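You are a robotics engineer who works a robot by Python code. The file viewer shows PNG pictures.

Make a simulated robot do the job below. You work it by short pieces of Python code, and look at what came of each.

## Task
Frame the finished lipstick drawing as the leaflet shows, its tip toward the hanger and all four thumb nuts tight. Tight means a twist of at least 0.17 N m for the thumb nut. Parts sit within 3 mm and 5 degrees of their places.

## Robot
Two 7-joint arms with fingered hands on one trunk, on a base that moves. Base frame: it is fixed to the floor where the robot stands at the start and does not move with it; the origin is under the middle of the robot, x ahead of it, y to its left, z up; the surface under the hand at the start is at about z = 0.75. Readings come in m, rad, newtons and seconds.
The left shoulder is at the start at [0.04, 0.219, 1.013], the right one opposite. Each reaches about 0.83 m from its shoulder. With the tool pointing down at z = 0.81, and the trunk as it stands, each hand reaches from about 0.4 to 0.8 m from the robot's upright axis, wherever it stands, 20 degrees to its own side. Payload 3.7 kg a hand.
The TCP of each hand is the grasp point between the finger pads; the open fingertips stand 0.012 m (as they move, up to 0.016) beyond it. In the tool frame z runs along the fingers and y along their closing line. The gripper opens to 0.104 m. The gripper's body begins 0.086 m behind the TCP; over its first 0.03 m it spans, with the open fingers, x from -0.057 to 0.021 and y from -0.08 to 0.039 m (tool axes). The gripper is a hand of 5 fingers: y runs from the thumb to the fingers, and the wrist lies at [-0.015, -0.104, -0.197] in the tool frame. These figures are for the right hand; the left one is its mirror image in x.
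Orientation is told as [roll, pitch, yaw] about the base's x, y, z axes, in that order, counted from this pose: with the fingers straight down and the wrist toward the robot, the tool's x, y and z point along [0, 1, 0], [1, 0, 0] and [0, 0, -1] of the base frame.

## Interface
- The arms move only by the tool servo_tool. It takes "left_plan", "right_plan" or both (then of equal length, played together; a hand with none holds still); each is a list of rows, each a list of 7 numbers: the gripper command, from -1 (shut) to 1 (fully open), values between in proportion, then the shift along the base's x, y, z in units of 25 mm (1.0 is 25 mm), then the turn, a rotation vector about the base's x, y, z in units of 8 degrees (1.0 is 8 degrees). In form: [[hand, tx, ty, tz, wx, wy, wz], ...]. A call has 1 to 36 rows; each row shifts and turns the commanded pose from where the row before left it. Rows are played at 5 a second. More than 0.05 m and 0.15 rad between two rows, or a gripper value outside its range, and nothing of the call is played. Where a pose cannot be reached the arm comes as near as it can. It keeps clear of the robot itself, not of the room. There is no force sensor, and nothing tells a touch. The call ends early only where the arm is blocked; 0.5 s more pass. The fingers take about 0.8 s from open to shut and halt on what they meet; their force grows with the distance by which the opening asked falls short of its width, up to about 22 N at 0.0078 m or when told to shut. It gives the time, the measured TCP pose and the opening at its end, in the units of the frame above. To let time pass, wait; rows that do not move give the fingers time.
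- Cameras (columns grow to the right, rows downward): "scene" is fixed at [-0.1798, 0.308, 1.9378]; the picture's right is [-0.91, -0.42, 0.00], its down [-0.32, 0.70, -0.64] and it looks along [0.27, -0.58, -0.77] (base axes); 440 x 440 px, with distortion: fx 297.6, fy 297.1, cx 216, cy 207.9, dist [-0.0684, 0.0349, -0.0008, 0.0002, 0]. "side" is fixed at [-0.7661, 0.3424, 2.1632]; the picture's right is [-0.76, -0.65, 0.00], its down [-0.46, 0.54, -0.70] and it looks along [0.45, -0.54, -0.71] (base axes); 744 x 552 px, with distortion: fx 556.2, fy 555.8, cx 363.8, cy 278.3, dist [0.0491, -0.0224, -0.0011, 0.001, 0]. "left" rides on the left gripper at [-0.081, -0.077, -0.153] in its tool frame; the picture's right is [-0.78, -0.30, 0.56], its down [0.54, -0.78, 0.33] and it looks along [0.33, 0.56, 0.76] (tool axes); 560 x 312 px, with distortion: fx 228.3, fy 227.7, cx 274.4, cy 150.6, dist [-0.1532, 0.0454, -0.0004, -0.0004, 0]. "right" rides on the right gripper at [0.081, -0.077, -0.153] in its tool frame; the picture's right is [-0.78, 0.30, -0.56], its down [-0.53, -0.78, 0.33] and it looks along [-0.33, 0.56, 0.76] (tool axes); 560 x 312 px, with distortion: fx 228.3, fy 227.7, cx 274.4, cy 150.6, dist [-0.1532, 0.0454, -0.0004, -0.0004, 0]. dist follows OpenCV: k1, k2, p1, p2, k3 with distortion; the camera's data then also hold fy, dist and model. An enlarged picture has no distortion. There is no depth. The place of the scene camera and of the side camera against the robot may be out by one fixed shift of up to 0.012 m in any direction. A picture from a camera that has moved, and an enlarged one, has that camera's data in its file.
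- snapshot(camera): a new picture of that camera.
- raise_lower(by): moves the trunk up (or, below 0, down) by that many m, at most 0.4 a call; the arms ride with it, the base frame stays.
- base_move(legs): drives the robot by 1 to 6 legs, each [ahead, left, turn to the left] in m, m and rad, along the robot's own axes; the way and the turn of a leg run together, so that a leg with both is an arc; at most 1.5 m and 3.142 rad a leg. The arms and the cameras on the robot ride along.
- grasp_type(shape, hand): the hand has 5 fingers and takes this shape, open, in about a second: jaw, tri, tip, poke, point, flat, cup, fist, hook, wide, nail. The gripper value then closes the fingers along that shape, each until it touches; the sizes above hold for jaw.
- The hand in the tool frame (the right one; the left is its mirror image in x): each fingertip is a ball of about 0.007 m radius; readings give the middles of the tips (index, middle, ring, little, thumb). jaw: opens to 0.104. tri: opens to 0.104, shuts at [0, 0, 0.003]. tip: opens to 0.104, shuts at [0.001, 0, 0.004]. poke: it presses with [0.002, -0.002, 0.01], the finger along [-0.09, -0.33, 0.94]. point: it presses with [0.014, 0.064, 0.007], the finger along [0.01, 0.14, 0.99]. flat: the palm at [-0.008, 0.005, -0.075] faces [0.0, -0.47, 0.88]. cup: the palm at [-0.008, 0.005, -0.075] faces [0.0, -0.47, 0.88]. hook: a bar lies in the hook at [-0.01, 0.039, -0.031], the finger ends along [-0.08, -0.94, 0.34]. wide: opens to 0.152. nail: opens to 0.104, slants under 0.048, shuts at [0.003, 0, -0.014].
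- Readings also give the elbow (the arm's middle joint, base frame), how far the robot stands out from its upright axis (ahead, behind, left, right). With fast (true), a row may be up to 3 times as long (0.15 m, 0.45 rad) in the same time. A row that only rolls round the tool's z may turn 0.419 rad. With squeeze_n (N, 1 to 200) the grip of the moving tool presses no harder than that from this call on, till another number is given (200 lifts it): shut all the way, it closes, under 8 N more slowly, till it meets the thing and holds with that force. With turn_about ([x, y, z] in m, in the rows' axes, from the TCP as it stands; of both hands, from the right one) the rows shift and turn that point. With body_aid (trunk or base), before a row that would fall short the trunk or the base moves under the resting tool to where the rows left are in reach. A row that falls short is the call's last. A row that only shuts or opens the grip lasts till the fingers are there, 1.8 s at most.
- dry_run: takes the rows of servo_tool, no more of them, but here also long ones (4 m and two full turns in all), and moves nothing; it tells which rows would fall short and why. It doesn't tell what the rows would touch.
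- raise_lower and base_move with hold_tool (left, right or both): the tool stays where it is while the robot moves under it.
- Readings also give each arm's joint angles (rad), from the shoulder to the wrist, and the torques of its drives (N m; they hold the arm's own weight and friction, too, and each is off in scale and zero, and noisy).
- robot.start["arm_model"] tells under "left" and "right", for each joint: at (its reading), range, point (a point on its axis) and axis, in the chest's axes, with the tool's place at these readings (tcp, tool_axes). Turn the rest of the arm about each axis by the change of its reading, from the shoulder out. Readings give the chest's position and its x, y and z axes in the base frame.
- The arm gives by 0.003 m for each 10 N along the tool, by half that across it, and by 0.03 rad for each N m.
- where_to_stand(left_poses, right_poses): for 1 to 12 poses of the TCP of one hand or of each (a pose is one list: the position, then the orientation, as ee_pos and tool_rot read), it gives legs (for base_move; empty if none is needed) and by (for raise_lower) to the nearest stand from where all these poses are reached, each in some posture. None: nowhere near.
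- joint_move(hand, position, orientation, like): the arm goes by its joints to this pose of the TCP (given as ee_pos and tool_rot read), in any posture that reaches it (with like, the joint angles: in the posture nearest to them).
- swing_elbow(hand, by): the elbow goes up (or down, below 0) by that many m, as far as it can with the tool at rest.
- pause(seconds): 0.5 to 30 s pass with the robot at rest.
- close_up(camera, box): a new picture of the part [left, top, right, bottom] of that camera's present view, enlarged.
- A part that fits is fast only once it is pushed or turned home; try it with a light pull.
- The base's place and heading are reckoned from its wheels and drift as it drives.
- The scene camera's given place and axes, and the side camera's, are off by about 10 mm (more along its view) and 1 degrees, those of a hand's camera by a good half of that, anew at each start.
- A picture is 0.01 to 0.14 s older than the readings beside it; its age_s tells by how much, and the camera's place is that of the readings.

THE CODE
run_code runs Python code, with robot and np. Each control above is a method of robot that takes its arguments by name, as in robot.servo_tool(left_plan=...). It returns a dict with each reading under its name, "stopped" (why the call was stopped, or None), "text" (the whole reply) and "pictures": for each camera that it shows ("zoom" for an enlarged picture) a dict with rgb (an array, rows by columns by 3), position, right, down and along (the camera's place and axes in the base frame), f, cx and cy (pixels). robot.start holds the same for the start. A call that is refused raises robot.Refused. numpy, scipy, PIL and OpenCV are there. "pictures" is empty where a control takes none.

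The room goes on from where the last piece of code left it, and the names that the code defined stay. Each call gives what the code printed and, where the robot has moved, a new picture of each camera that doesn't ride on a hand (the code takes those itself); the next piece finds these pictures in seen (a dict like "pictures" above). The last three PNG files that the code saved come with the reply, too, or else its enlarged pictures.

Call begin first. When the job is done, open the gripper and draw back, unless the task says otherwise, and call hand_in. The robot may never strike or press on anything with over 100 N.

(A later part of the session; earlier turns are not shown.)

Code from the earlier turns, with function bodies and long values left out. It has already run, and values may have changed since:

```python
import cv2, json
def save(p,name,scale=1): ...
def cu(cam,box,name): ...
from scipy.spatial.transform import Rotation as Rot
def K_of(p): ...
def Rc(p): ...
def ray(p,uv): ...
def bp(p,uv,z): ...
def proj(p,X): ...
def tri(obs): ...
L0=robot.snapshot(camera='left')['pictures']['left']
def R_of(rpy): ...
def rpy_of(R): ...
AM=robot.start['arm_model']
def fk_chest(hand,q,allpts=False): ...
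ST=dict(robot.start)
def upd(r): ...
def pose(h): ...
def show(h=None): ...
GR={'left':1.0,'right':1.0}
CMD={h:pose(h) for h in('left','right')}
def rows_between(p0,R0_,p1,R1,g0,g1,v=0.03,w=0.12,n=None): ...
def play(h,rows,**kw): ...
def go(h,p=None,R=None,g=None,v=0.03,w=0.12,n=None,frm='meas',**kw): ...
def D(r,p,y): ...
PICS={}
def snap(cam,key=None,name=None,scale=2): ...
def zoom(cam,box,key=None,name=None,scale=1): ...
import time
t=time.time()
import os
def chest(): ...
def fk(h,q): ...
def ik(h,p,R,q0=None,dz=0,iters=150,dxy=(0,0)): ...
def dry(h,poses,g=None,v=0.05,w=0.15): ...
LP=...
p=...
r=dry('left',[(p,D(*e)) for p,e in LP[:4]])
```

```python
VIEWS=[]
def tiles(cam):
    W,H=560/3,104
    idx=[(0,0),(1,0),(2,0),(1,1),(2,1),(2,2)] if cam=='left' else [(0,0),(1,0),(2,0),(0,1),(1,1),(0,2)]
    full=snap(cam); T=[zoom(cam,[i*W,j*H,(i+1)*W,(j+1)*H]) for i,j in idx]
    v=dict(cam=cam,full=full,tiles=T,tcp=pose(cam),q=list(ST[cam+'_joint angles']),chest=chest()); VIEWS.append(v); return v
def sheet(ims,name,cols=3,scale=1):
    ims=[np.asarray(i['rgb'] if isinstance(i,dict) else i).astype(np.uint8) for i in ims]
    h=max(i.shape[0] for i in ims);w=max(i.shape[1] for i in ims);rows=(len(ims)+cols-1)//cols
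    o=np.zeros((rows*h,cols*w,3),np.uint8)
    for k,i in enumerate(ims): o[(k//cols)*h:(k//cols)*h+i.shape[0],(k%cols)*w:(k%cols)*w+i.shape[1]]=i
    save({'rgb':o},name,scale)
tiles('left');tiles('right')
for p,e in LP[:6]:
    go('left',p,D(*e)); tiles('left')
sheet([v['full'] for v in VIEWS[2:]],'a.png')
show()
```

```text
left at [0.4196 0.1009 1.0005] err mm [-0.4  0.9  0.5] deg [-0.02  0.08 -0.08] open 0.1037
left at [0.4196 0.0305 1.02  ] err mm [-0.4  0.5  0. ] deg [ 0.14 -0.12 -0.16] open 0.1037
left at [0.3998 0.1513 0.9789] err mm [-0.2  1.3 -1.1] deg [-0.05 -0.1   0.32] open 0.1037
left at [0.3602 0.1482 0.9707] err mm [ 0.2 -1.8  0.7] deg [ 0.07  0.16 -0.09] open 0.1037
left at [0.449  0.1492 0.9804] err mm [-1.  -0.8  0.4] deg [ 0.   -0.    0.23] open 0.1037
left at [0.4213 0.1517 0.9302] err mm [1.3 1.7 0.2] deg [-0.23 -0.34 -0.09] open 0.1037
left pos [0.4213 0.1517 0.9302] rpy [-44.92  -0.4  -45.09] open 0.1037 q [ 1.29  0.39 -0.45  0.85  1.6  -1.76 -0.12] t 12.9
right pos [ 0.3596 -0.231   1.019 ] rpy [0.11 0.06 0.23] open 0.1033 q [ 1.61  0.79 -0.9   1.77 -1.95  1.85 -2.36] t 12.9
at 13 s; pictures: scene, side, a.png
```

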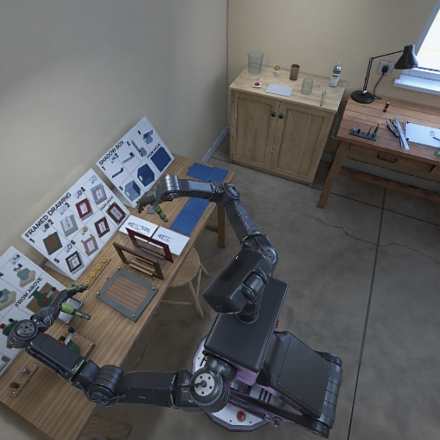

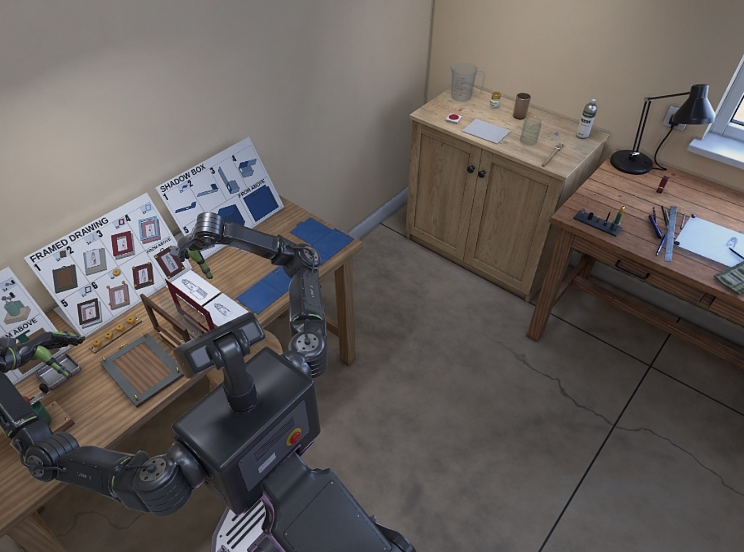

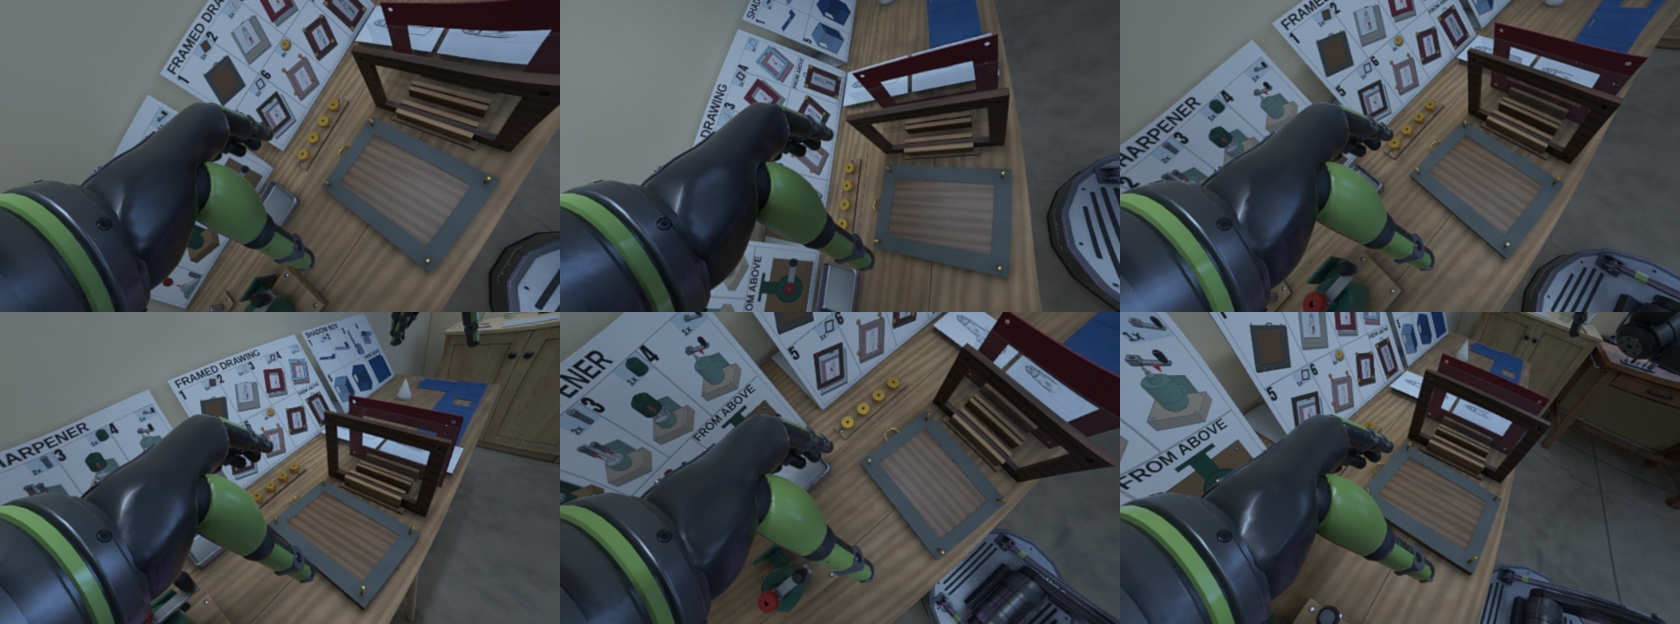

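```python
go('left',(0.42,0.08,0.99),D(0,-20,0)); tiles('left')
go('left',(0.44,0.02,1.0),D(10,-15,15)); tiles('left')
go('left',(0.38,0.25,1.0),D(0,-10,-10))
RP=[((0.44,-0.25,1.02),(0,0,0)),((0.44,-0.20,1.02),(0,0,35)),((0.42,-0.08,1.02),(0,0,60)),((0.46,-0.30,1.0),(25,0,30)),((0.38,-0.30,1.0),(30,-20,30)),((0.46,-0.25,1.02),(20,20,20)),((0.42,-0.02,1.02),(0,-15,0)),((0.48,-0.33,0.98),(0,-15,-15))]
for p,e in RP: print(ik('right',p,D(*e)))
for p,e in RP:
    go('right',p,D(*e)); tiles('right')
sheet([v['full'] for v in VIEWS[8:]],'a.png')
show()
```

```text
left at [0.4203 0.0785 0.9892] err mm [ 0.3 -1.5 -0.8] deg [0.05 0.   0.19] open 0.1037
left at [0.4385 0.02   0.9995] err mm [-1.5  0.  -0.5] deg [-0.42  0.17 -0.26] open 0.1037
STOPPED: stopped in row 8 (left hand): the arm was blocked; the commanded pose is now the measured one
left at [0.3847 0.2326 1.0021] err mm [  4.7 -17.4   2.1] deg [ 1.01 -0.48  2.23] open 0.1037
(array([ 1.6317,  0.6736, -0.9438,  1.3991, -2.0557,  1.706 , -2.5897]), np.float64(7.449853682267762e-06))
(array([ 1.7143,  0.7238, -1.1224,  1.3676, -1.6635,  1.4596, -2.982 ]), np.float64(0.03304627507810566))
(array([ 1.7756,  0.6491, -1.2804,  1.4444, -1.4722,  1.3004, -2.982 ]), np.float64(0.09467941316933534))
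(array([ 1.4436,  0.7872, -0.7076,  1.128 , -1.5867,  1.5777, -2.982 ]), np.float64(0.06333548407107141))
(array([ 0.9328,  0.9781, -0.2261,  1.5411, -1.3884,  1.4003, -2.982 ]), np.float64(0.0510624145208704))
(array([ 1.766 ,  0.506 , -1.0433,  0.6994, -1.6305,  1.7735, -2.982 ]), np.float64(0.026924773155086686))
(array([ 1.6636,  0.275 , -1.118 ,  1.6012, -2.3516,  1.7173, -2.058 ]), np.float64(1.882515201935701e-06))
(array([ 1.4631,  0.8416, -0.9597,  1.538 , -2.3493,  1.4629, -2.3831]), np.float64(7.417844117320896e-05))
right at [ 0.4365 -0.2473  1.0219] err mm [-3.5  2.7  1.9] deg [0.11 0.06 0.23] open 0.1033
right at [ 0.4395 -0.2083  1.0197] err mm [-0.5 -8.3 -0.3] deg [-0.22  0.13 -6.35] open 0.1033
right at [ 0.4392 -0.2078  1.0196] err mm [  19.2 -127.8   -0.4] deg [  0.16  -0.25 -31.29] open 0.1033
right at [ 0.4384 -0.2103  1.0187] err mm [-21.6  89.7  18.7] deg [-21.23 -12.2   -1.32] open 0.1033
right at [ 0.4367 -0.2133  1.0172] err mm [56.7 86.7 17.2] deg [-33.71   2.67  -6.34] open 0.1033
right at [ 0.438  -0.2178  1.016 ] err mm [-22.   32.2  -4. ] deg [ -6.78 -23.47   9.83] open 0.1033
right at [ 0.4219 -0.0201  1.0198] err mm [ 1.9 -0.1 -0.2] deg [ 0.06  0.22 -0.44] open 0.1033
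right at [ 0.4782 -0.3329  0.9812] err mm [-1.8 -2.9  1.2] deg [-0.1   0.07  0.53] open 0.1033
left pos [0.3847 0.2324 1.002 ] rpy [  0.97 -10.2   -7.85] open 0.1037 q [ 1.56  0.91 -0.98  1.86  1.14 -1.53  0.69] t 29.3
right pos [ 0.4782 -0.3329  0.9812] rpy [ -0.11 -14.95 -14.44] open 0.1033 q [ 1.8   0.93 -1.47  1.55 -2.14  1.27 -2.24] t 29.3
at 29 s; pictures: scene, side, a.png
```

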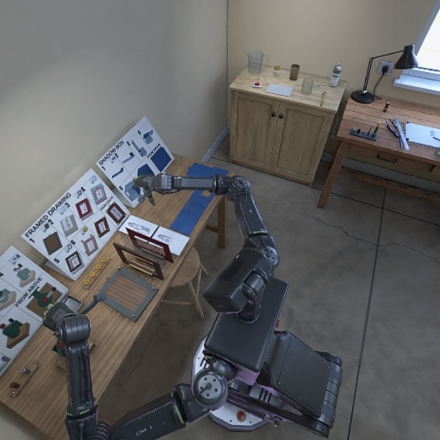

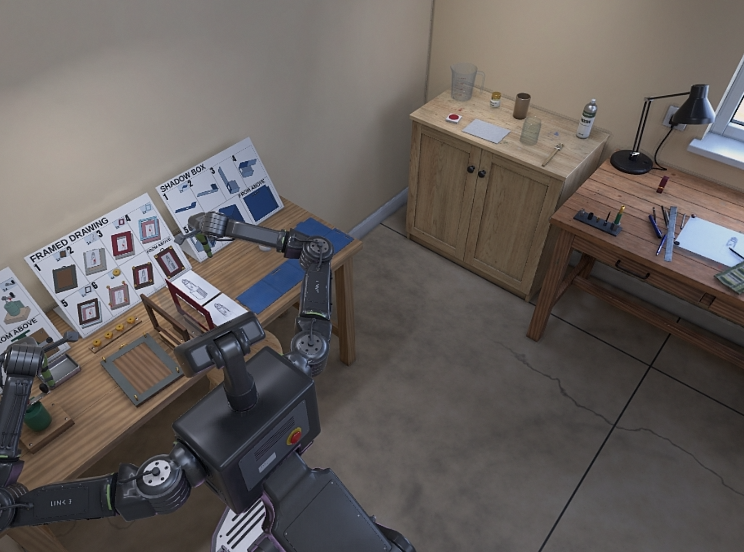

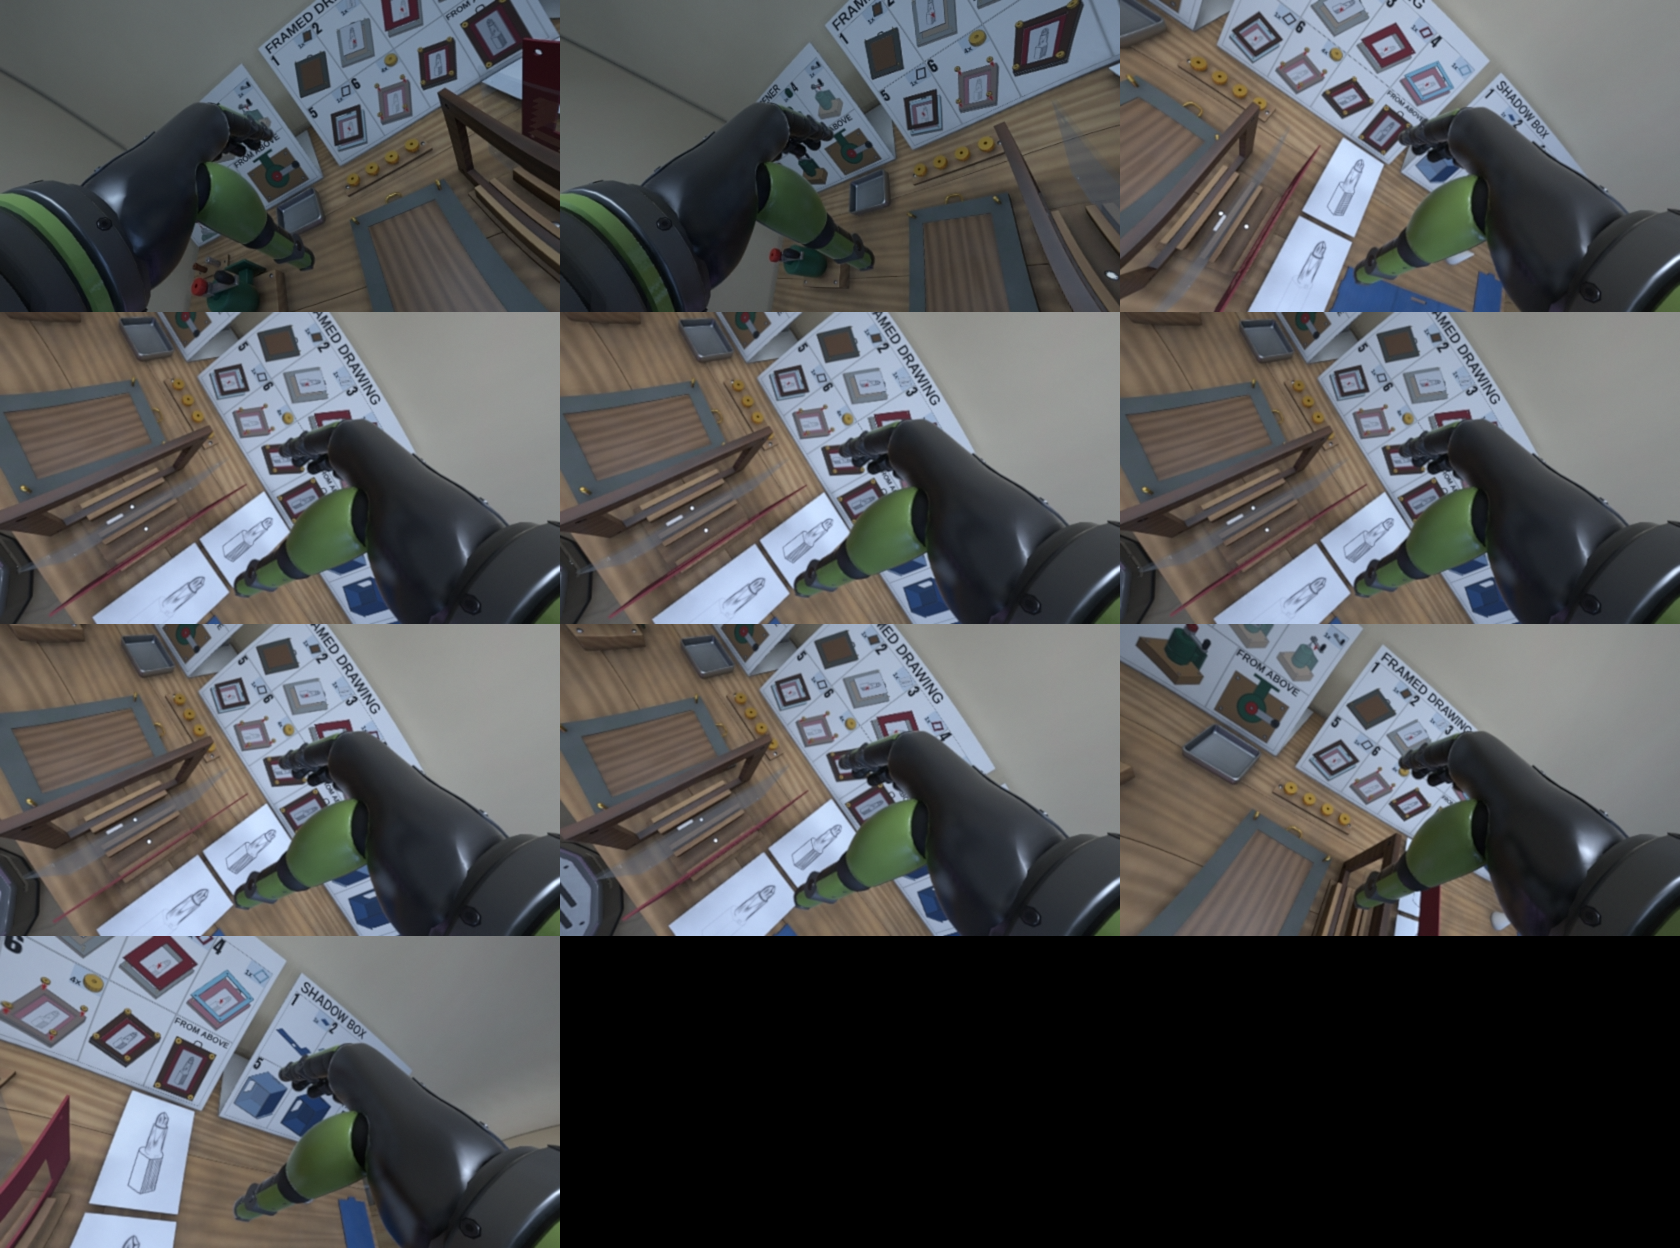

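```python
print(ST['text'])
v=VIEWS[8]['full']; v2=VIEWS[9]['full']
save(PICS['L1'],'a.png',2)
p=zoom('scene',[0,280,160,440],name='b.png',scale=2)
p=snap('left',name='c.png')
```

```text
time_s: 29.3
left_ee_pos: [0.3847, 0.2324, 1.002]
left_tool_rot: [0.017, -0.178, -0.137]
left_opening: 0.1037
left_shape: jaw
left_fingertips: [[-0.0058, 0.0577, 0.0035], [0.0113, 0.0588, 0.0046], [0.0276, 0.0598, 0.0001], [0.0427, 0.0571, -0.0191], [0.0, -0.0594, 0.0022]]
left_joint angles: [1.56, 0.906, -0.979, 1.859, 1.143, -1.534, 0.689]
left_joint torques: [13.74, 0.86, 4.98, 0.6, -0.6, 0.63, 0.21]
left_elbow: [0.0989, 0.4567, 1.0212]
right_ee_pos: [0.4782, -0.3329, 0.9812]
right_tool_rot: [-0.002, -0.261, -0.252]
right_opening: 0.1033
right_shape: jaw
right_fingertips: [[0.0058, 0.0579, 0.0028], [-0.0115, 0.0595, 0.0041], [-0.0278, 0.0588, 0.0004], [-0.0434, 0.0569, -0.0183], [-0.0003, -0.0589, 0.001]]
right_joint angles: [1.801, 0.932, -1.468, 1.552, -2.14, 1.272, -2.238]
right_joint torques: [13.81, -1.73, 6.45, -0.06, -0.73, -0.74, -0.19]
right_elbow: [0.0909, -0.4617, 1.0607]
right joints allow a turn about the tool's z of: [1.92, -0.524]
trunk travel left (down, up): [-0.248, 0.223]
robot x, y, heading: [-0.1467, -0.0001, 0.003]
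stands out: [0.695, 0.419, 0.535, 0.53]
chest position: [-0.1463, -0.0001, 1.0109]
chest axes: [[1.0, 0.003, -0.0017], [-0.003, 1.0, 0.0004], [0.0017, -0.0004, 1.0]]
at 29 s; pictures: a.png, b.png, c.png
```

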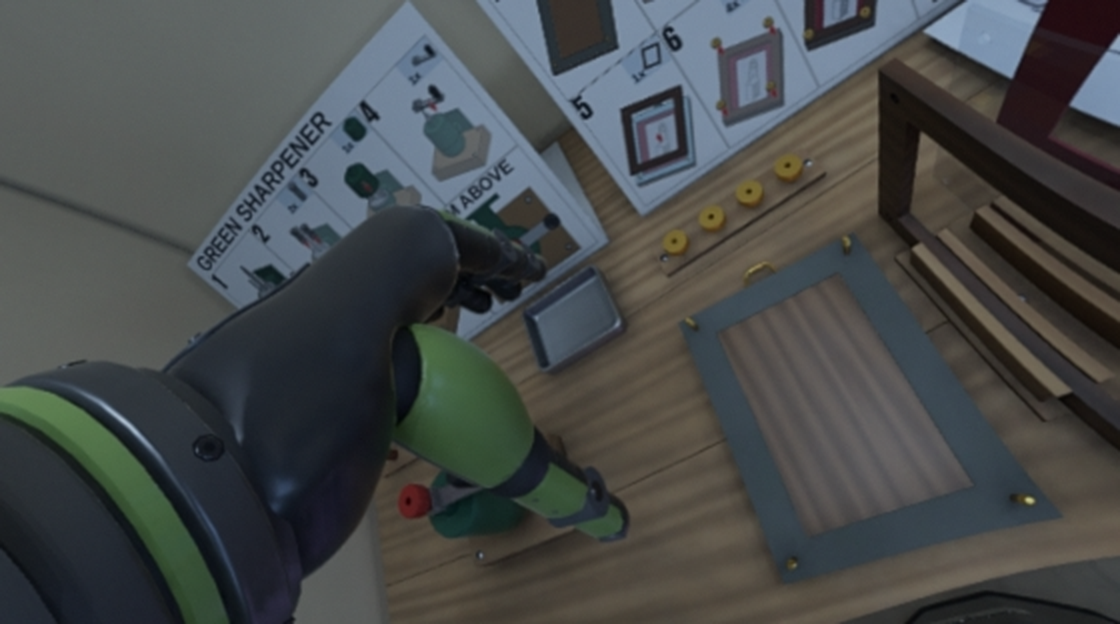

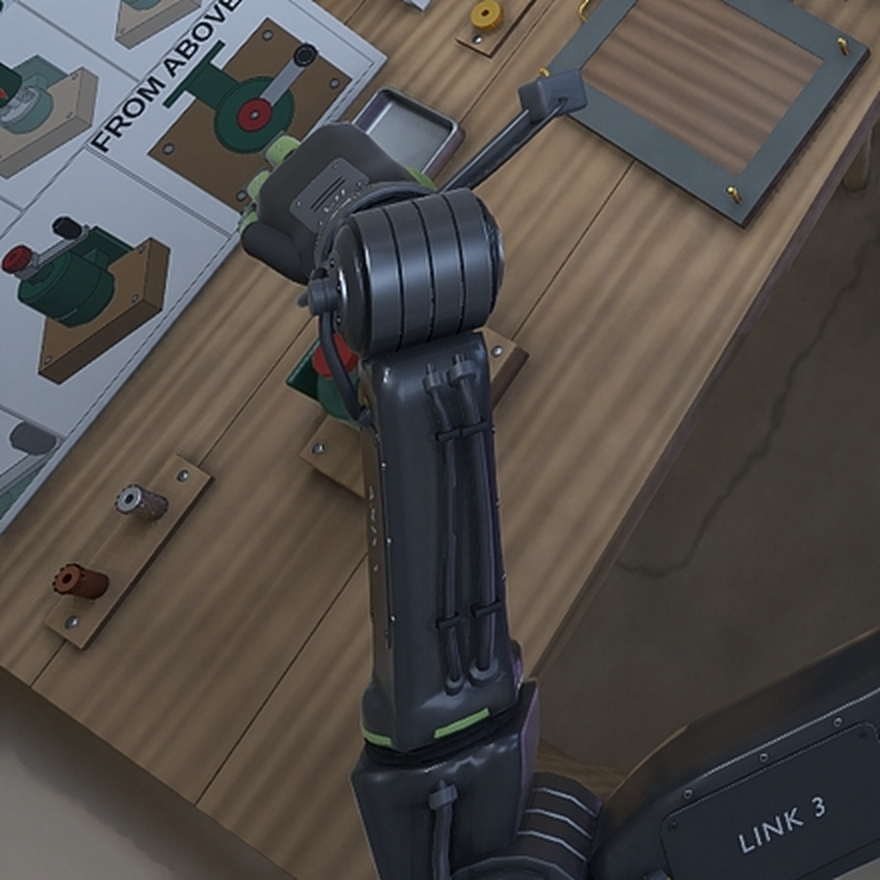

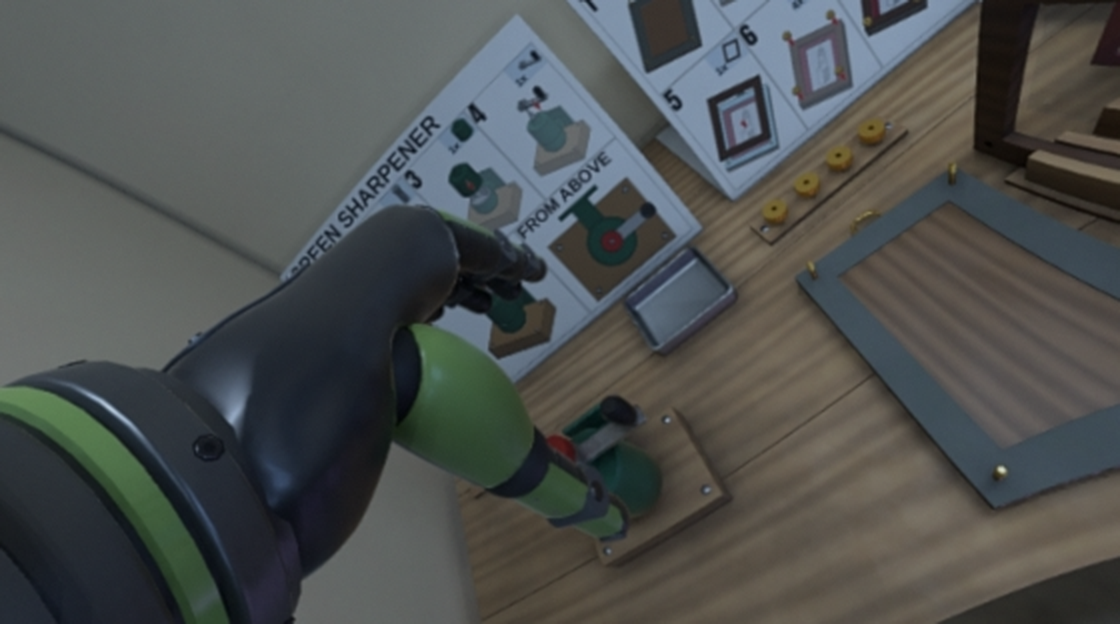

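```python
pl=p
def plane_of(p,a,b):
    o,v1=ray(p,a);_,v2=ray(p,b);n=np.cross(v1,v2);n/=np.linalg.norm(n);return n,n@o
P=[plane_of(PICS['L1'],(0,91),(92,124)),plane_of(pl,(0,64.5),(140,137)),plane_of(L0,(0,153),(88,173))]
A=np.array([n for n,d in P]);b=np.array([d for n,d in P]);print(A,b)
print(np.linalg.lstsq(A[:,:2],b-A[:,2]*1.0,rcond=None)[0])
print(bp(pl,(239,311),0.75),bp(pl,(228,243),0.75))
```

```text
[[-0.7227  0.6911 -0.0041]
 [-0.5779  0.8161  0.003 ]
 [-0.8282  0.5604  0.0056]] [-0.2232 -0.0216 -0.3755]
[0.8449 0.5677]
[0.4    0.5366 0.75  ] [0.5579 0.5308 0.75  ]
at 29 s; pictures: none, as the robot has not moved
```

```python
go('left',(0.38,0.17,1.0),D(0,-10,-10),v=0.02)
r=upd(robot.swing_elbow(hand='left',by=-0.06)); print(ST['left_elbow'],ST['stands out']); show()
go('right',(0.30,-0.35,1.10),D(0,-30,0))
q=np.array(ST['right_joint angles']); ql=q.copy(); ql[4]+=np.pi; ql[5]*=-1; ql[6]+=np.pi
print(q,ql)
for s in np.linspace(0,1,9): print(fk('right',q+(ql-q)*s)[0])
```

```text
left at [0.3815 0.1667 1.0005] err mm [ 1.5 -3.3  0.5] deg [ 0.2  -0.18 -0.45] open 0.1037
[0.1493, 0.392, 0.9678] [0.696, 0.418, 0.47, 0.53]
left pos [0.3812 0.1685 0.9992] rpy [  0.   -10.08 -10.37] open 0.1037 q [ 1.35  0.62 -0.67  1.88  0.93 -1.78  0.66] t 31.4
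right pos [ 0.4796 -0.3321  0.9798] rpy [ -0.11 -15.01 -14.44] open 0.1033 q [ 1.83  0.93 -1.51  1.56 -2.13  1.25 -2.22] t 31.4
right at [ 0.2979 -0.3502  1.1014] err mm [-2.1 -0.2  1.4] deg [-0.05 -0.08  0.03] open 0.1033
[ 2.033  1.438 -1.243  2.121 -1.854  1.302 -2.435] [ 2.033   1.438  -1.243   2.121   1.2876 -1.302   0.7066]
[ 0.2961 -0.3479  1.1039]
[ 0.2702 -0.2332  1.1407]
[ 0.225  -0.1727  1.2237]
[ 0.2005 -0.1839  1.3183]
[ 0.2179 -0.2475  1.378 ]
[ 0.2666 -0.3217  1.3726]
[ 0.3144 -0.3687  1.3042]
[ 0.329  -0.374   1.2023]
[ 0.296  -0.3479  1.1039]
at 34 s; pictures: scene, side
```

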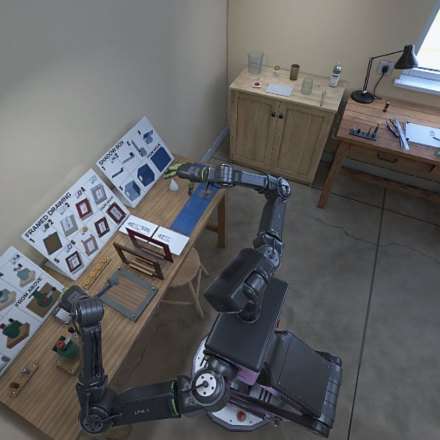

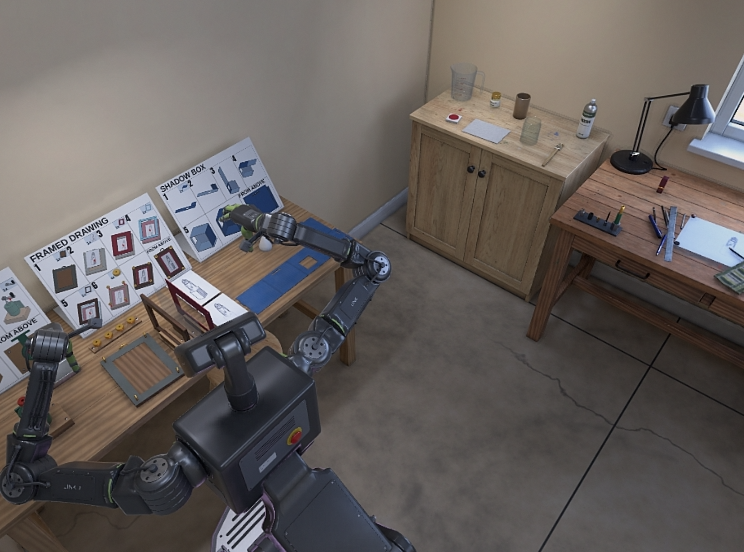

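```python
def jm(h,p,R,like):
    r=upd(robot.joint_move(hand=h,position=[float(x) for x in p],orientation=[float(x) for x in rpy_of(R)],like=[float(x) for x in like])); CMD[h]=pose(h); show(h); return r
try:
    r=jm('right',(0.30,-0.35,1.10),D(0,-30,0),ql)
except robot.Refused as e: print('refused',e)
```

```text
right pos [ 0.3008 -0.351   1.099 ] rpy [  0.17 -30.14  -0.17] open 0.1033 q [ 1.99  1.44 -1.21  2.12  1.28 -1.29  0.7 ] t 38.9
at 39 s; pictures: scene, side
```

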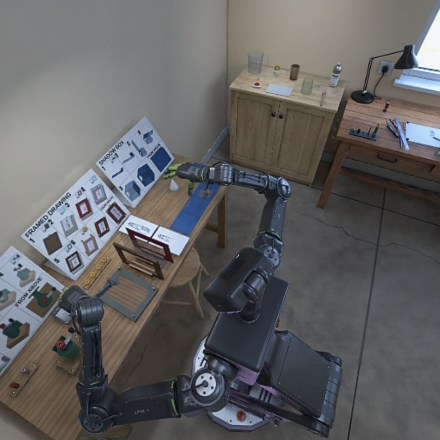

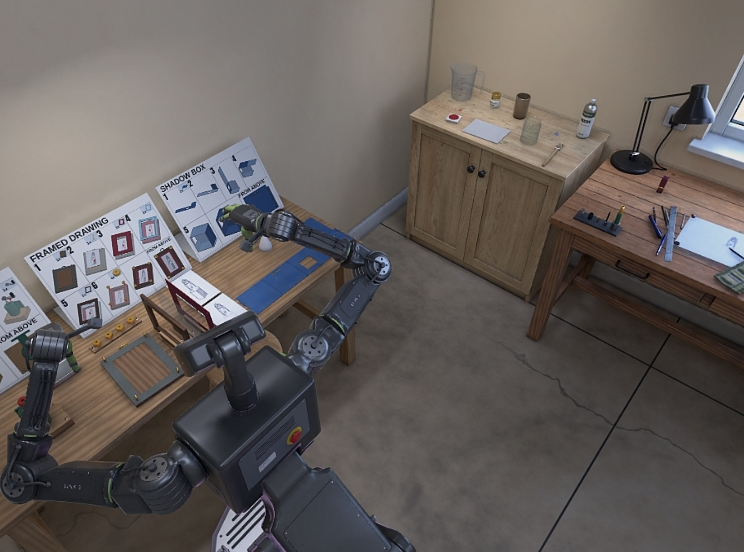

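```python
class Halt(Exception): pass
def go(h,p=None,R=None,g=None,v=0.03,w=0.12,n=None,frm='meas',check=True,tol=0.008,quiet=False,**kw):
    p0,R0_=pose(h) if frm=='meas' else CMD[h]
    p1=p0 if p is None else np.array(p,float); R1=R0_ if R is None else R
    g1=GR[h] if g is None else g
    rows=rows_between(p0,R0_,p1,R1,g1,g1,v,w,n)
    if check and len(rows)>2:
        d=robot.dry_run(**{h+'_plan':rows if len(rows)<=36 else rows_between(p0,R0_,p1,R1,g1,g1,n=30)})
        if not d['text'].startswith('every row'): raise Halt(d['text'])
    r=play(h,rows,**kw); GR[h]=g1; CMD[h]=(p1,R1)
    pm,Rm=pose(h)
    e=pm-p1; er=np.degrees(Rot.from_matrix(Rm@R1.T).as_rotvec())
    if not quiet: print(h,'at',pm,'err mm',(e*1000).round(1),'deg',er.round(2),'open',ST[h+'_opening'],'elbow',ST[h+'_elbow'])
    if r.get('stopped'): CMD[h]=pose(h); raise Halt(r['stopped'])
    if np.linalg.norm(e)>tol or np.linalg.norm(er)>3: raise Halt('short: '+r['text'][:300])
    return r
n0=len(VIEWS)
RP=[((0.42,-0.08,1.03),(0,0,60)),((0.44,-0.28,1.01),(25,0,30)),((0.38,-0.30,1.0),(30,-20,30)),((0.44,-0.25,1.03),(20,15,20)),((0.42,-0.30,1.0),(10,-10,85)),((0.40,-0.36,0.97),(45,0,45))]
for p,e in RP:
    go('right',p,D(*e)); tiles('right')
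sheet([v['full'] for v in VIEWS[n0:]],'a.png')
show()
```

```text
right at [ 0.4193 -0.079   1.0313] err mm [-0.7  1.   1.3] deg [ 0.06  0.1  -0.01] open 0.1033 elbow [0.1734, -0.3425, 1.0981]
right at [ 0.44   -0.2812  1.0105] err mm [ 0.  -1.2  0.5] deg [-0.06  0.3   0.37] open 0.1033 elbow [0.1299, -0.4262, 1.0616]
right at [ 0.3799 -0.2996  1.0004] err mm [-0.1  0.4  0.4] deg [ 0.04 -0.24 -0.47] open 0.1033 elbow [0.0316, -0.5049, 1.0096]
right at [ 0.4405 -0.2485  1.0286] err mm [ 0.5  1.5 -1.4] deg [-0.07  0.17  0.23] open 0.1033 elbow [0.1556, -0.3758, 1.0982]
Traceback (most recent call last):
  File "code17", line 21, in <module>
    go('right',p,D(*e)); tiles('right')
    ~~^^^^^^^^^^^^^^^^^
  File "code17", line 10, in go
    if not d['text'].startswith('every row'): raise Halt(d['text'])
                                              ^^^^^^^^^^^^^^^^^^^^^
Halt: right hand would fall short: row 10, 11 (row 10: the arm is stretched; short by 0.004 m and 0.087 rad; the last pose is in reach with the trunk moved by 0.1 m; with body_aid the robot looks for a place from which the rows are in reach)
right fingertips at the last pose, as now bent (base frame): [[0.418, -0.243, 1.008], [0.434, -0.243, 1.005], [0.452, -0.245, 1.006], [0.469, -0.251, 1.021], [0.413, -0.358, 0.988]]
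at 48 s; pictures: scene, side, 213_zoom.png, 214_zoom.png, 215_zoom.png
```

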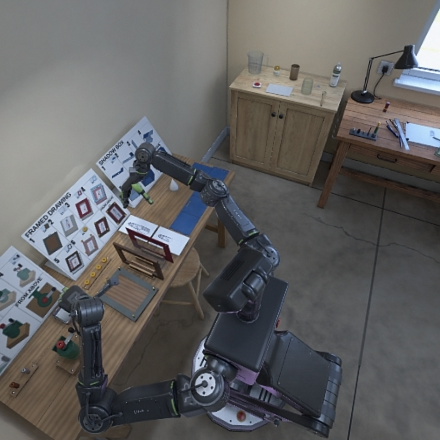

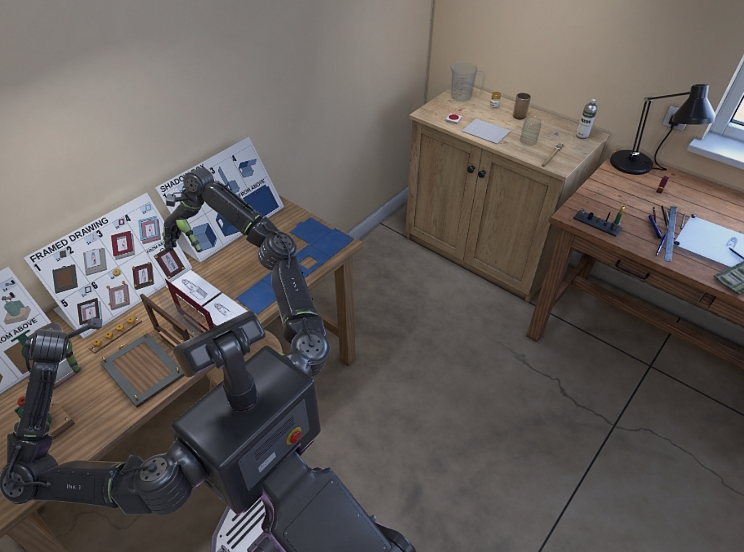

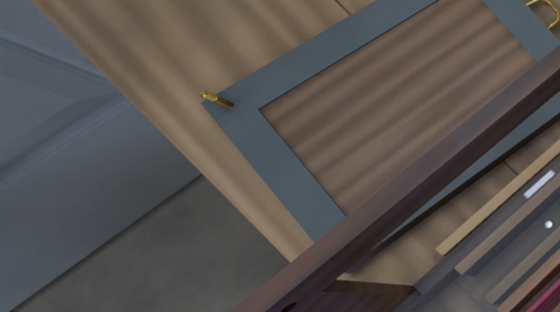

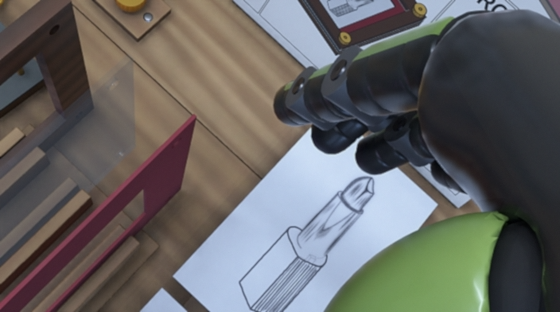

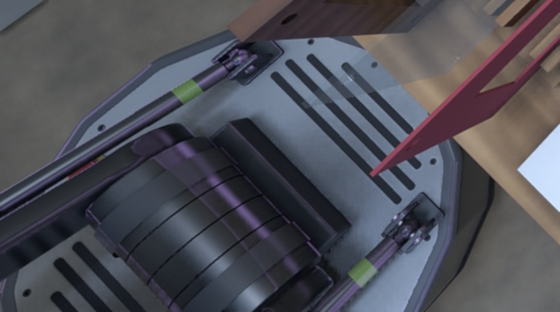

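```python
go('right',(0.40,-0.36,0.98),D(40,-10,35)); tiles('right')
sift=cv2.SIFT_create(contrastThreshold=0.02)
def handmask(cam):
    m=np.full((312,560),255,np.uint8)
    poly=np.array([[0,185],[80,170],[195,95],[230,95],[282,128],[275,150],[245,165],[275,205],[322,250],[315,278],[250,260],[195,230],[160,312],[0,312]])
    if cam=='right': poly=np.array([[560,200],[500,195],[480,175],[370,105],[335,100],[272,135],[280,158],[310,170],[280,215],[228,262],[232,292],[310,270],[365,250],[395,312],[560,312]])
    cv2.fillPoly(m,[poly],0); return m
def feats(v):
    N=[];Ds=[];Sz=[];hm=handmask(v['cam'])
    for t in v['tiles']:
        g=cv2.cvtColor(np.asarray(t['rgb']).astype(np.uint8),cv2.COLOR_RGB2GRAY)
        g=cv2.normalize(g,None,0,255,cv2.NORM_MINMAX)
        kp,de=sift.detectAndCompute(g,None)
        if de is None: continue
        uv=np.array([k.pt for k in kp])-0.25; n=(uv-[t['cx'],t['cy']])/t['f']
        f=v['full']; pf,_=cv2.projectPoints(np.c_[n,np.ones(len(n))],np.zeros(3),np.zeros(3),K_of(f),np.array(f['dist']));pf=pf[:,0]
        ok=hm[np.clip(pf[:,1].astype(int),0,311),np.clip(pf[:,0].astype(int),0,559)]>0
        sz=np.array([k.size for k in kp]); ok&=sz<14
        N.append(n[ok]);Ds.append(de[ok]);Sz.append(sz[ok])
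    v['n']=np.vstack(N);d=np.vstack(Ds);v['d']=np.sqrt(d/d.sum(1,keepdims=True)).astype(np.float32);v['sz']=np.concatenate(Sz)
for v in VIEWS: feats(v)
print([(v['cam'][0],len(v['n'])) for v in VIEWS])
for v in VIEWS:
    P,T=v['tcp'];f=v['full'];print(v['cam'],T.T@(f['position']-P),np.degrees(Rot.from_matrix((T.T@Rc(f))@(VIEWS[0 if v['cam']=='left' else 1]['tcp'][1].T@Rc(VIEWS[0 if v['cam']=='left' else 1]['full'])).T).as_rotvec()).round(2))
```

```text
right at [ 0.4001 -0.361   0.981 ] err mm [ 0.1 -1.   1. ] deg [-0.08 -0.3  -0.09] open 0.1033 elbow [0.1073, -0.4526, 1.0222]
[('l', 1605), ('r', 2009), ('l', 1691), ('l', 1419), ('l', 2256), ('l', 2216), ('l', 2303), ('l', 2642), ('l', 1645), ('l', 1449), ('r', 2054), ('r', 1675), ('r', 1644), ('r', 1613), ('r', 1655), ('r', 1806), ('r', 1822), ('r', 1773), ('r', 1773), ('r', 2200), ('r', 2145), ('r', 2516), ('r', 2704)]
left [-0.08   -0.0755 -0.1513] [0. 0. 0.]
right [ 0.0805 -0.0784 -0.152 ] [0. 0. 0.]
left [-0.0813 -0.0775 -0.1507] [-0.03  0.    0.02]
left [-0.0808 -0.0769 -0.1517] [-0.01 -0.09  0.08]
left [-0.0807 -0.0758 -0.1519] [ 0.09 -0.01  0.08]
left [-0.0813 -0.0758 -0.1514] [ 0.04 -0.02 -0.08]
left [-0.0798 -0.0767 -0.1513] [-0.02  0.06 -0.04]
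left [-0.0808 -0.0778 -0.1512] [-0.1   0.08 -0.04]
left [-0.0827 -0.0765 -0.1527] [0.07 0.01 0.04]
left [-0.0803 -0.0774 -0.1521] [ 0.08 -0.01  0.14]
right [ 0.0811 -0.0765 -0.1506] [ 0.02 -0.06  0.02]
right [ 0.0814 -0.078  -0.1513] [-0.14  0.01 -0.19]
right [ 0.0817 -0.0777 -0.1517] [ 0.    0.01 -0.04]
right [ 0.0815 -0.0767 -0.1515] [ 0.03 -0.04  0.02]
right [ 0.0811 -0.0786 -0.1515] [-0.14 -0.01 -0.06]
right [ 0.0814 -0.0782 -0.154 ] [ 0.12  0.14 -0.19]
right [ 0.0805 -0.0774 -0.1529] [-0.01  0.06 -0.08]
right [ 0.0815 -0.0773 -0.1532] [-0.06  0.02  0.03]
right [ 0.0809 -0.077  -0.1527] [-0.07  0.13 -0.13]
right [ 0.0822 -0.0763 -0.1512] [-0.1  -0.1  -0.09]
right [ 0.0794 -0.0787 -0.1516] [ 0.    0.07 -0.17]
right [ 0.0809 -0.0772 -0.1533] [0.02 0.22 0.  ]
right [ 0.0807 -0.0778 -0.1515] [ 0.04  0.14 -0.05]
at 50 s; pictures: scene, side, 224_zoom.png, 225_zoom.png, 226_zoom.png
```

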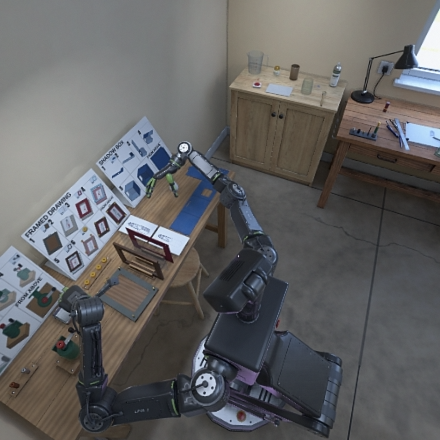

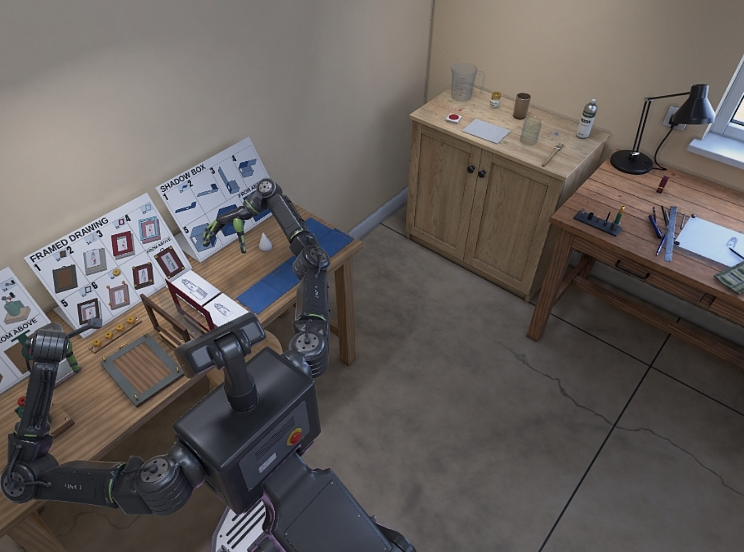

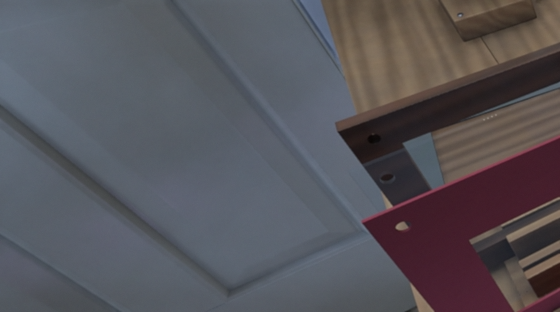

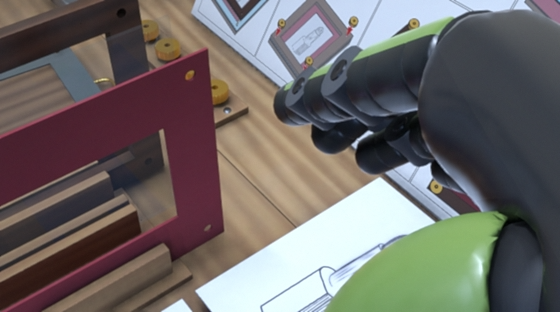

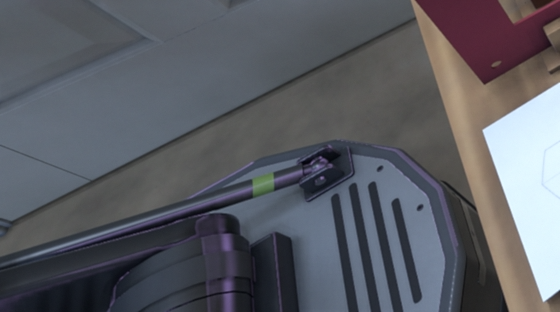

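```python
from scipy.optimize import least_squares
bf=cv2.BFMatcher()
def match(a,b,ratio=0.75):
    m=bf.knnMatch(a['d'],b['d'],k=2)
    return np.array([(x.queryIdx,x.trainIdx) for x,y in m if x.distance<ratio*y.distance]).reshape(-1,2)
def unit(x): return x/np.linalg.norm(x,axis=-1,keepdims=True)
def dirs(v,idx): return unit(np.c_[v['n'][idx],np.ones(len(idx))])
MM={}
t=time.time()
for i in range(len(VIEWS)):
    for j in range(i+1,len(VIEWS)):
        a,b=VIEWS[i],VIEWS[j]; m=match(a,b)
        if len(m)<8: continue
        oa,ob=np.array(a['full']['position']),np.array(b['full']['position'])
        da=dirs(a,m[:,0])@Rc(a['full']).T; db=dirs(b,m[:,1])@Rc(b['full']).T
        if np.linalg.norm(oa-ob)<0.04: ok=np.linalg.norm(da-db,axis=1)<0.08
        else:
            n=unit(np.cross(da,db)); ok=np.abs(n@(ob-oa))<0.018
        m=m[ok]
        if len(m)<10: continue
        E,inl=cv2.findEssentialMat(a['n'][m[:,0]],b['n'][m[:,1]],np.eye(3),cv2.RANSAC,0.999,0.002)
        if inl is None: continue
        m=m[inl.ravel()>0]
        if len(m)>=10: MM[i,j]=m
print(time.time()-t,len(MM),sum(len(m) for m in MM.values()))
C=np.zeros((len(VIEWS),)*2,int)
for (i,j),m in MM.items(): C[i,j]=C[j,i]=len(m)
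print(C)
```

```text
38.90558385848999 252 38899
[[  0  79 157  55 164  19 201  40 193 244  74 100 102  98 124  93 222  43 183  43 107  39  33]
 [ 79   0 159 160 133 108  48  54 169 127 492 211 226 207 215 210 180 263  42 156  70 288 112]
 [157 159   0 106 318 117 102  52 256 158 128 197 190 193 209 191 251  59  26 117 143  99 110]
 [ 55 160 106   0 101 130  20  30  27  11 157  36  35  37  32  45  26 107  51  55  21  91  69]
 [164 133 318 101   0 151 169 140 184 125 100 137 151 134 149 142 192  43  63 103 130  69 110]
 [ 19 108 117 130 151   0  17 107  93  38  91 143 140 141 148 156 180  74   0 159 100  75 100]
 [201  48 102  20 169  17   0  91  80 121  49  65  63  51  69  56 141  19 105  38  59  45  23]
 [ 40  54  52  30 140 107  91   0  46  40  30  58  53  62  63  61  69  14  13  52  61  41  72]
 [193 169 256  27 184  93  80  46   0 293 182 212 198 193 221 185 240 135  48 107 137 136  54]
 [244 127 158  11 125  38 121  40 293   0 124 173 181 156 183 148 203  92 150  85 134  77  54]
 [ 74 492 128 157 100  91  49  30 182 124   0 265 268 245 228 264 139 314  42 158  55 317  93]
 [100 211 197  36 137 143  65  58 212 173 265   0 792 750 661 589 297  48  88 287 194 200 114]
 [102 226 190  35 151 140  63  53 198 181 268 792   0 752 689 557 281  56  89 274 187 190 112]
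 [ 98 207 193  37 134 141  51  62 193 156 245 750 752   0 694 569 308  54  95 291 183 213 120]
 [124 215 209  32 149 148  69  63 221 183 228 661 689 694   0 601 307  51 109 308 201 209 116]
 [ 93 210 191  45 142 156  56  61 185 148 264 589 557 569 601   0 292  58  94 364 198 291 152]
 [222 180 251  26 192 180 141  69 240 203 139 297 281 308 307 292   0  31 120 163 165  88  89]
 [ 43 263  59 107  43  74  19  14 135  92 314  48  56  54  51  58  31   0  31  53  22 156  45]
 [183  42  26  51  63   0 105  13  48 150  42  88  89  95 109  94 120  31   0 144 198  48  84]
 [ 43 156 117  55 103 159  38  52 107  85 158 287 274 291 308 364 163  53 144   0 313 350 399]
 [107  70 143  21 130 100  59  61 137 134  55 194 187 183 201 198 165  22 198 313   0  99 489]
 [ 39 288  99  91  69  75  45  41 136  77 317 200 190 213 209 291  88 156  48 350  99   0 228]
 [ 33 112 110  69 110 100  23  72  54  54  93 114 112 120 116 152  89  45  84 399 489 228   0]]
at 50 s; pictures: none, as the robot has not moved
```

```python
par={}
def find(x):
    while par.setdefault(x,x)!=x:
        par[x]=par[par[x]];x=par[x]
    return x
for (i,j),m in MM.items():
    for a,b in m: par[find((i,int(a)))]=find((j,int(b)))
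from collections import defaultdict
G=defaultdict(list)
for k in list(par): G[find(k)].append(k)
tracks=[]
for g in G.values():
    cnt=defaultdict(list)
    for i,a in g: cnt[i].append(a)
    t=[(i,a[0]) for i,a in cnt.items() if np.ptp(VIEWS[i]['n'][a],axis=0).max()<0.002]
    if len(t)<3: continue
    O=np.array([VIEWS[i]['full']['position'] for i,a in t])
    if np.ptp(O,axis=0).max()>0.08: tracks.append(t)
print(len(tracks))
TI=np.array([k for k,t in enumerate(tracks) for _ in t]);VI=np.array([i for t in tracks for i,a in t]);DI=unit(np.array([np.r_[VIEWS[i]['n'][a],1] for t in tracks for i,a in t]))
O0=np.array([v['full']['position'] for v in VIEWS]);RR0=np.array([Rc(v['full']) for v in VIEWS]);HI=np.array([0 if v['cam']=='left' else 1 for v in VIEWS]);NV=len(VIEWS)
def cams(x):
    he=x[:12].reshape(2,6);pv=x[12:].reshape(NV,6)
    O=O0+np.einsum('nij,nj->ni',RR0,he[HI,:3])+pv[:,:3]
    R=Rot.from_rotvec(pv[:,3:]).as_matrix()@RR0@Rot.from_rotvec(he[HI,3:]).as_matrix()
    return O,R
def solveX(x,W):
    O,R=cams(x);d=np.einsum('nij,nj->ni',R[VI],DI);M=(np.eye(3)-d[:,:,None]*d[:,None,:])
    nT=len(tracks);Mw=M*W[:,None,None]
    A=np.stack([np.bincount(TI,Mw[:,a,b],nT) for a in range(3) for b in range(3)],1).reshape(nT,3,3)+1e-9*np.eye(3)
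    Mo=np.einsum('nij,nj->ni',Mw,O[VI]);b=np.stack([np.bincount(TI,Mo[:,a],nT) for a in range(3)],1)
    X=np.linalg.solve(A,b[...,None])[...,0]
    u=X[TI]-O[VI];c=np.einsum('nji,nj->ni',R[VI],u);e=np.cross(unit(c),DI)
    return X,e,np.linalg.norm(u,axis=1)
x=np.zeros(12+6*NV);W=np.ones(len(TI))
sp,sr=0.0006,0.001
pri=np.r_[np.tile([0.006]*3+[0.012]*3,2),np.tile([sp]*3+[sr]*3,NV)]
for it,sc in enumerate([0.02,0.01,0.004,0.002,0.0012,0.001,0.001]):
    for k in range(3):
        X,e,dist=solveX(x,W);en=np.linalg.norm(e,axis=1);W=1/(1+(en/sc)**2)**2
    def f(x): return np.r_[(solveX(x,W)[1]*np.sqrt(W)[:,None]/0.001).ravel(),x/pri]
    f0=f(x);J=np.stack([(f(x+1e-6*np.eye(len(x))[i])-f0)/1e-6 for i in range(len(x))],1)
    H=J.T@J;x=x-np.linalg.solve(H,J.T@f0)
    print(sc,np.median(en),(x[:12]*1000).round(1))
print('sd',(np.sqrt(np.diag(np.linalg.inv(H)))[:12]*1000).round(2))
print((x[12:].reshape(-1,6)*1000).round(1))
```

```text
1904
0.02 0.0039548904842702706 [-2.1  3.7 -6.1  1.1 -6.3 -0.7 -0.4  0.1  6.4  2.9  1.7 -4.4]
0.01 0.000477100508314981 [-3.1  2.8 -6.5  0.5 -4.9 -2.   0.7 -1.6  6.4  0.4  1.6 -5.9]
0.004 0.00040306401534824694 [-3.2  2.8 -6.3  0.7 -4.9 -1.7  0.8 -1.9  6.4 -0.1  1.7 -5.8]
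0.002 0.00036264192862689443 [-3.2  2.9 -6.3  0.9 -4.8 -1.9  0.7 -2.1  6.4 -0.5  1.8 -5.9]
0.0012 0.0003261027185143771 [-3.1  3.3 -6.3  1.4 -4.8 -2.8  0.7 -2.5  6.3 -1.2  2.  -6.8]
0.001 0.0003058064221084989 [-3.1  3.3 -6.3  1.4 -4.9 -3.   0.8 -2.6  6.3 -1.3  1.9 -6.8]
0.001 0.0003023100099753481 [-3.   3.3 -6.4  1.3 -5.  -3.   0.9 -2.6  6.3 -1.3  1.8 -6.8]
sd [0.48 0.5  0.55 0.68 0.74 0.74 0.48 0.45 0.54 0.69 0.68 0.72]
[[-1.3 -0.7  0.4  0.4  0.  -0.5]
 [-0.3  0.6  0.8  0.6 -0.7  0.3]
 [-0.1  0.2 -0.2  0.4  0.  -0.3]
 [ 0.4 -0.6 -0.  -0.1  0.9  0.3]
 [ 0.1  0.2  0.  -0.5 -1.1  1.5]
 [-0.3  0.7  0.4  0.2 -0.8  0.1]
 [ 0.7 -0.6  0.5 -1.   0.2 -0.8]
 [-0.4 -0.9 -0.6 -0.1  0.4 -1.5]
 [-0.4  0.9 -0.1 -0.3  0.4  0.8]
 [ 0.7  0.5 -0.4  0.4 -0.4  0.9]
 [-0.2 -0.1  0.3  1.   0.2  0.1]
 [ 0.  -0.3 -0.1 -0.5  0.2 -0.7]
 [ 0.5 -0.4 -0.5  0.5  1.1  0.1]
 [-0.2  0.5  0.4  0.5 -0.7  0.9]
 [ 0.  -0.  -0.  -0.1  1.1 -1.1]
 [ 1.6 -0.5 -0.8  0.3 -0.7 -0.4]
 [-0.1 -0.  -0.   0.2 -0.1 -0.4]
 [ 0.1  0.8 -0.6  0.3  0.6  1.5]
 [ 0.3  0.5 -0.  -0.2 -0.1  0.2]
 [-0.2 -0.8 -0.4  0.2  0.6  0.3]
 [-0.5  0.5  0.5 -2.3  1.5 -1.4]
 [-0.5  0.1 -0.1 -1.  -1.7  0.9]
 [ 0.1 -0.5  0.5  0.8 -1.7 -0.7]]
at 50 s; pictures: none, as the robot has not moved
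```

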